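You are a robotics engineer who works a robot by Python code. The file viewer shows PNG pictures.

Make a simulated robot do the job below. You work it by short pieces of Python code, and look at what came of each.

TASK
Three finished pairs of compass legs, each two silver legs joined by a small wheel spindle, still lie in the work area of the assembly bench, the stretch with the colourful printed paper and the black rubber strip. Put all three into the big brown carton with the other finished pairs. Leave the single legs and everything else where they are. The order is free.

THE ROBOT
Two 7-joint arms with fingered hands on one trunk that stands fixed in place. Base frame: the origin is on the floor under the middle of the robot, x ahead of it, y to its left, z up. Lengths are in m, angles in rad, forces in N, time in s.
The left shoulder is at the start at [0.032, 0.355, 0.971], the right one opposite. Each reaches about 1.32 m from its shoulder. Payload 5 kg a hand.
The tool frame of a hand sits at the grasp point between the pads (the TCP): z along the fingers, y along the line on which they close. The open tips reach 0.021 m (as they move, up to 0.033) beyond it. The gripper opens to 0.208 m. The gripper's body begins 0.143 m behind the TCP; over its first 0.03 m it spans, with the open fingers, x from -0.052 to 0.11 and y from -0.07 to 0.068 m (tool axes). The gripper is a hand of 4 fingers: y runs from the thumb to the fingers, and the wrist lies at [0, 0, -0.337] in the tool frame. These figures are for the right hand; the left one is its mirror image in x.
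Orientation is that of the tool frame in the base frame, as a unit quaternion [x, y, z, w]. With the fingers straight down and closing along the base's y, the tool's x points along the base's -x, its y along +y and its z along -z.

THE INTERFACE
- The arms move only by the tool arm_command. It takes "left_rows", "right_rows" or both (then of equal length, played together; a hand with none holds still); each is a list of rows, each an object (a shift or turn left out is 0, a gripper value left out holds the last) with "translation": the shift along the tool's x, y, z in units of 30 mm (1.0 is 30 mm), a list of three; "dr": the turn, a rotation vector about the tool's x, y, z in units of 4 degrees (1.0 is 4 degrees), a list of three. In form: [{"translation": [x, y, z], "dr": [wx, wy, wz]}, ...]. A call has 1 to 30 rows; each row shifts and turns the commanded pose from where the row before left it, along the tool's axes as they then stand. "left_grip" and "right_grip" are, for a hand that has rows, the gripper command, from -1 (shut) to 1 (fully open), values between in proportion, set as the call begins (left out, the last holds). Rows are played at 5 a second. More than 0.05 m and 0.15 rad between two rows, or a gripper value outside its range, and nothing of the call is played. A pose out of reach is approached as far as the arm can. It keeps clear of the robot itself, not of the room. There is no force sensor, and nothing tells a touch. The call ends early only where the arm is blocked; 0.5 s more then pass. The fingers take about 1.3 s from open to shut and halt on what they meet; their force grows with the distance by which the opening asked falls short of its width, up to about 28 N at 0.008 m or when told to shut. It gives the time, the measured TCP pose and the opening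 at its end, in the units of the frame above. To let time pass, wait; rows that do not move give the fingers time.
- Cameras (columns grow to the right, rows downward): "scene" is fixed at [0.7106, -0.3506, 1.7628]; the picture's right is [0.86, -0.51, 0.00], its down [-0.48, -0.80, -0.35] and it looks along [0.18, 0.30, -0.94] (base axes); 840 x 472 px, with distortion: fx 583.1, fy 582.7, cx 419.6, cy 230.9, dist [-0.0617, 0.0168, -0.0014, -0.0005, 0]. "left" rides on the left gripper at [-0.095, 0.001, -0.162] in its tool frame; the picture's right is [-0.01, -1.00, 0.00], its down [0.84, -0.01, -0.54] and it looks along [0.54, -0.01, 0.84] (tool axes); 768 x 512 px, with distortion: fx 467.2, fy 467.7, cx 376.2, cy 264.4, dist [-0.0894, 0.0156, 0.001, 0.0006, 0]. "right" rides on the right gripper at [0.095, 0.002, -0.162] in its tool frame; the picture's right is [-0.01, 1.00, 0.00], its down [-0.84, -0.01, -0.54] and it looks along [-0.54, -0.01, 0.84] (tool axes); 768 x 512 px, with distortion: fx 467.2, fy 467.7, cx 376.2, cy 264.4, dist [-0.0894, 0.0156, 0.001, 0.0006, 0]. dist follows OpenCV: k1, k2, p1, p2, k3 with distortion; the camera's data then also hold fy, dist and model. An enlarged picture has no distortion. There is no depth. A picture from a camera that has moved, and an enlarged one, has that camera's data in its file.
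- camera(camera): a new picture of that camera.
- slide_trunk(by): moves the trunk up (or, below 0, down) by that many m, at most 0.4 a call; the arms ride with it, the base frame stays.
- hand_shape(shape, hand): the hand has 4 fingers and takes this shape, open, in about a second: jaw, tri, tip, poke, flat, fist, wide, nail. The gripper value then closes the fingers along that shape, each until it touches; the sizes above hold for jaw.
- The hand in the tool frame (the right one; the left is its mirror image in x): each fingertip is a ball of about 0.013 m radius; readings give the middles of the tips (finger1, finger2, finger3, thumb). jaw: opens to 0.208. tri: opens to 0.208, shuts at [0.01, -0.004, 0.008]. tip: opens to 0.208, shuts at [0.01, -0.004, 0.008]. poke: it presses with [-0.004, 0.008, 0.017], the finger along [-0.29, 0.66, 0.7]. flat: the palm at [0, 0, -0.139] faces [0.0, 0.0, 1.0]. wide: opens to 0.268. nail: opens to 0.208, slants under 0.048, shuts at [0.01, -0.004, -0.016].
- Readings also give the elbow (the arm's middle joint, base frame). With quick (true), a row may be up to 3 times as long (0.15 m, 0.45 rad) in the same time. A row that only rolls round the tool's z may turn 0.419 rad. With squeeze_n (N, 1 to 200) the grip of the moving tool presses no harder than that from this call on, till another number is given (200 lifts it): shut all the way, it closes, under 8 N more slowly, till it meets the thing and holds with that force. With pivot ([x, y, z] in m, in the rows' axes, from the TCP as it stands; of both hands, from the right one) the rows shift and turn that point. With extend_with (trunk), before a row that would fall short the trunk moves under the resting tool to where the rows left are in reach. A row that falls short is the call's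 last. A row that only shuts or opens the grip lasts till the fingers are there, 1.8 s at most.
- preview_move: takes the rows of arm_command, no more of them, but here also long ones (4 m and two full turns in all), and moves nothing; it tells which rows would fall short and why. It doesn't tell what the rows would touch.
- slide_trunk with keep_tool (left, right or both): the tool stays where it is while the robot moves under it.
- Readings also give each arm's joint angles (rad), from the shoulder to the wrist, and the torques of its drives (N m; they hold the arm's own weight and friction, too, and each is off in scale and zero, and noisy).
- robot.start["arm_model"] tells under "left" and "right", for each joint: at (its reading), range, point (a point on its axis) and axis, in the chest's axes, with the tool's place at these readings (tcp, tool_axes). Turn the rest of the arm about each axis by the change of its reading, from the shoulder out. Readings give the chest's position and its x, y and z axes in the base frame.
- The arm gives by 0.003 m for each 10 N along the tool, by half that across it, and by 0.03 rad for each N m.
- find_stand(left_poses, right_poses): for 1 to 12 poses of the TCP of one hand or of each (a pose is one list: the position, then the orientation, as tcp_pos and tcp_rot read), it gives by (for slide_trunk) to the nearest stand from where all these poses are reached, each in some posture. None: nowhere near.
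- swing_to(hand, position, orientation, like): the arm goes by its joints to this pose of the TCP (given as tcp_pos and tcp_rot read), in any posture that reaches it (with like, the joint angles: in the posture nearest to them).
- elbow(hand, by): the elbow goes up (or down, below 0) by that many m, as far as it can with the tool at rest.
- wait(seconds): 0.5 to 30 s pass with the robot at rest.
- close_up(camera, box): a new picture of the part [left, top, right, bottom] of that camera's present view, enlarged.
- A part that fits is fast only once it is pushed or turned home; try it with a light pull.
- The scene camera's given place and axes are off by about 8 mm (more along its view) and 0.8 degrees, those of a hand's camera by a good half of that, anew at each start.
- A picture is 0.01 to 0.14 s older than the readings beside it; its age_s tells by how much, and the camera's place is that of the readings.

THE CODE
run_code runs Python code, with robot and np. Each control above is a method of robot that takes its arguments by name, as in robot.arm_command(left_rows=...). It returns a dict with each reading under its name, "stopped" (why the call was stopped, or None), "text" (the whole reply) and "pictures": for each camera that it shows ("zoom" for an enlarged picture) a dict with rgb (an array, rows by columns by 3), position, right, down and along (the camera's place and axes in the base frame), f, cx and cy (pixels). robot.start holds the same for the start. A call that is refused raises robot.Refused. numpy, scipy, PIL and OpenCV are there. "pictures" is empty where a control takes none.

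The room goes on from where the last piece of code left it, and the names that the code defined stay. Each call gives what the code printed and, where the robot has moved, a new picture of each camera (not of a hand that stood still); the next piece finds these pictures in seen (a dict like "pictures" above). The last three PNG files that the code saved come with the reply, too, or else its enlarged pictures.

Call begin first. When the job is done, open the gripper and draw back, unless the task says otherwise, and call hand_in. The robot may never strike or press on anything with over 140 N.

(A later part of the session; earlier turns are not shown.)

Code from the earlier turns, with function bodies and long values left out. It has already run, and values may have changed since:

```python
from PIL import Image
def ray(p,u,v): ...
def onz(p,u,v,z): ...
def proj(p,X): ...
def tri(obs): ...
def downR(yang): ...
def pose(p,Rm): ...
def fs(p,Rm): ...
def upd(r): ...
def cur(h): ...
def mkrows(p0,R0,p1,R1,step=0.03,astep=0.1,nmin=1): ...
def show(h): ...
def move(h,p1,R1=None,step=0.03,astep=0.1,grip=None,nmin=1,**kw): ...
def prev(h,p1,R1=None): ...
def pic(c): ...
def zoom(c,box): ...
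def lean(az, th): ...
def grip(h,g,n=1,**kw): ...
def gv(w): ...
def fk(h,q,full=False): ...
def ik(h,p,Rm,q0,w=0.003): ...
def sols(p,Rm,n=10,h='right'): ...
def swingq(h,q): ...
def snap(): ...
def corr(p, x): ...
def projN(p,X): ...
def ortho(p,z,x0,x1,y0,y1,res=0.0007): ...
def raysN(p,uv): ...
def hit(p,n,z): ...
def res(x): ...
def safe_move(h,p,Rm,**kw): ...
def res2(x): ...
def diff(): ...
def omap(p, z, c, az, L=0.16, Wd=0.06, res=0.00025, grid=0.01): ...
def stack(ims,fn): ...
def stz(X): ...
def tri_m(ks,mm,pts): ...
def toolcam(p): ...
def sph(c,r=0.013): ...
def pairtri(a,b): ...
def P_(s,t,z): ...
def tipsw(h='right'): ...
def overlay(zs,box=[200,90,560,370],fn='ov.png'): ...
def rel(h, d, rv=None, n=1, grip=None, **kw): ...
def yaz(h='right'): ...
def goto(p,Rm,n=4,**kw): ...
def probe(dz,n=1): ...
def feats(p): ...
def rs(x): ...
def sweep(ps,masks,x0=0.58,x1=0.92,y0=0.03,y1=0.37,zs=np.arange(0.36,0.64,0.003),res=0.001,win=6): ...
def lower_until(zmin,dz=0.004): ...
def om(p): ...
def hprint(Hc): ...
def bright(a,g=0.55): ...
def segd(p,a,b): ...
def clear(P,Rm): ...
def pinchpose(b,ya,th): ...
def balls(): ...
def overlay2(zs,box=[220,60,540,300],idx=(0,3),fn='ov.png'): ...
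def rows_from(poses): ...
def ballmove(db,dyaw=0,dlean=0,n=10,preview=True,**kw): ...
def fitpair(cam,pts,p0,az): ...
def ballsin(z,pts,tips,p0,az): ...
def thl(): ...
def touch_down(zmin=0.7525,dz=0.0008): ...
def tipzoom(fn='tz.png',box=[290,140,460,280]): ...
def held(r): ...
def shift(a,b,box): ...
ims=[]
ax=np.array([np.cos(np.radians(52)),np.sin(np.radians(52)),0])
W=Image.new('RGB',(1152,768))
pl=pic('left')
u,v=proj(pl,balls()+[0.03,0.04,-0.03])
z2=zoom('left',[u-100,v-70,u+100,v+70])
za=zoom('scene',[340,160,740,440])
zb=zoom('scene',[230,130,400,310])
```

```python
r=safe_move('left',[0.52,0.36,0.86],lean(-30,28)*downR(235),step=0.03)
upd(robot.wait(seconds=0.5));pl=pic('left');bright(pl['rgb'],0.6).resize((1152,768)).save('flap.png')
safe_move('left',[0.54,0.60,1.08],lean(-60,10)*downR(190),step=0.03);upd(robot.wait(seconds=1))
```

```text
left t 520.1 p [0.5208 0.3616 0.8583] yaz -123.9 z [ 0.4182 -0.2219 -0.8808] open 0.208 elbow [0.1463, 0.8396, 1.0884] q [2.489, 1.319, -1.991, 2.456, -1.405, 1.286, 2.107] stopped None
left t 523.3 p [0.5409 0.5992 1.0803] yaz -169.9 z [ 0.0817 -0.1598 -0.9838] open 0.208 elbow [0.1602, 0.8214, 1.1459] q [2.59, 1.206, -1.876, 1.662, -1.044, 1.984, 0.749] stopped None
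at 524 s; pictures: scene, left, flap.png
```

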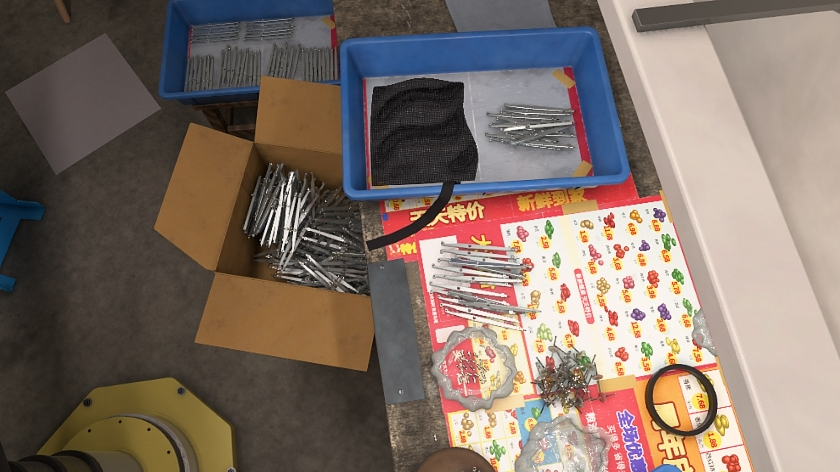

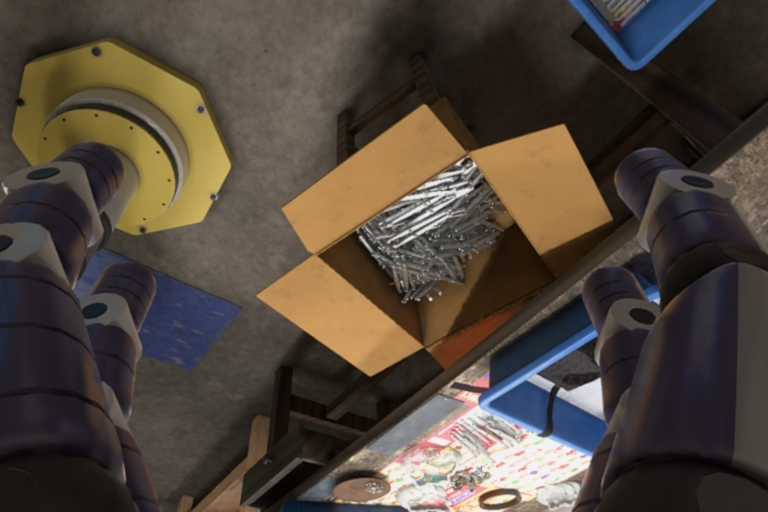

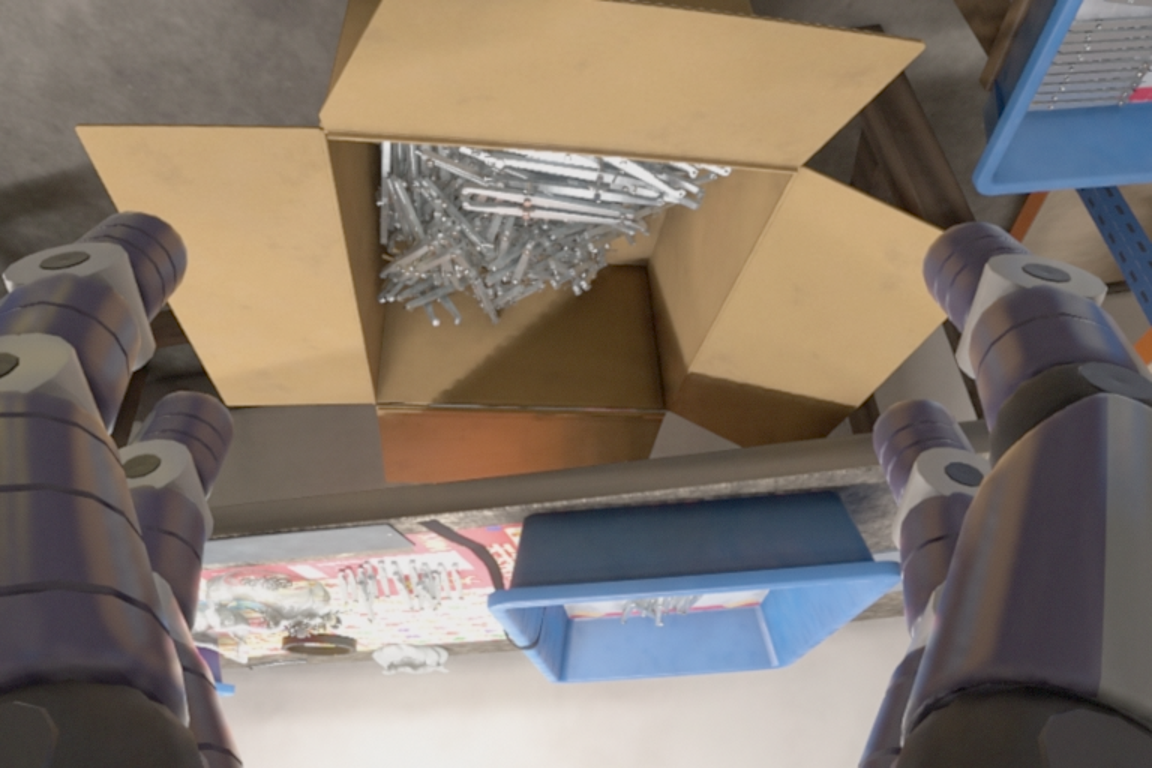

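Request:
hand_in()

```text
Handed in.
```

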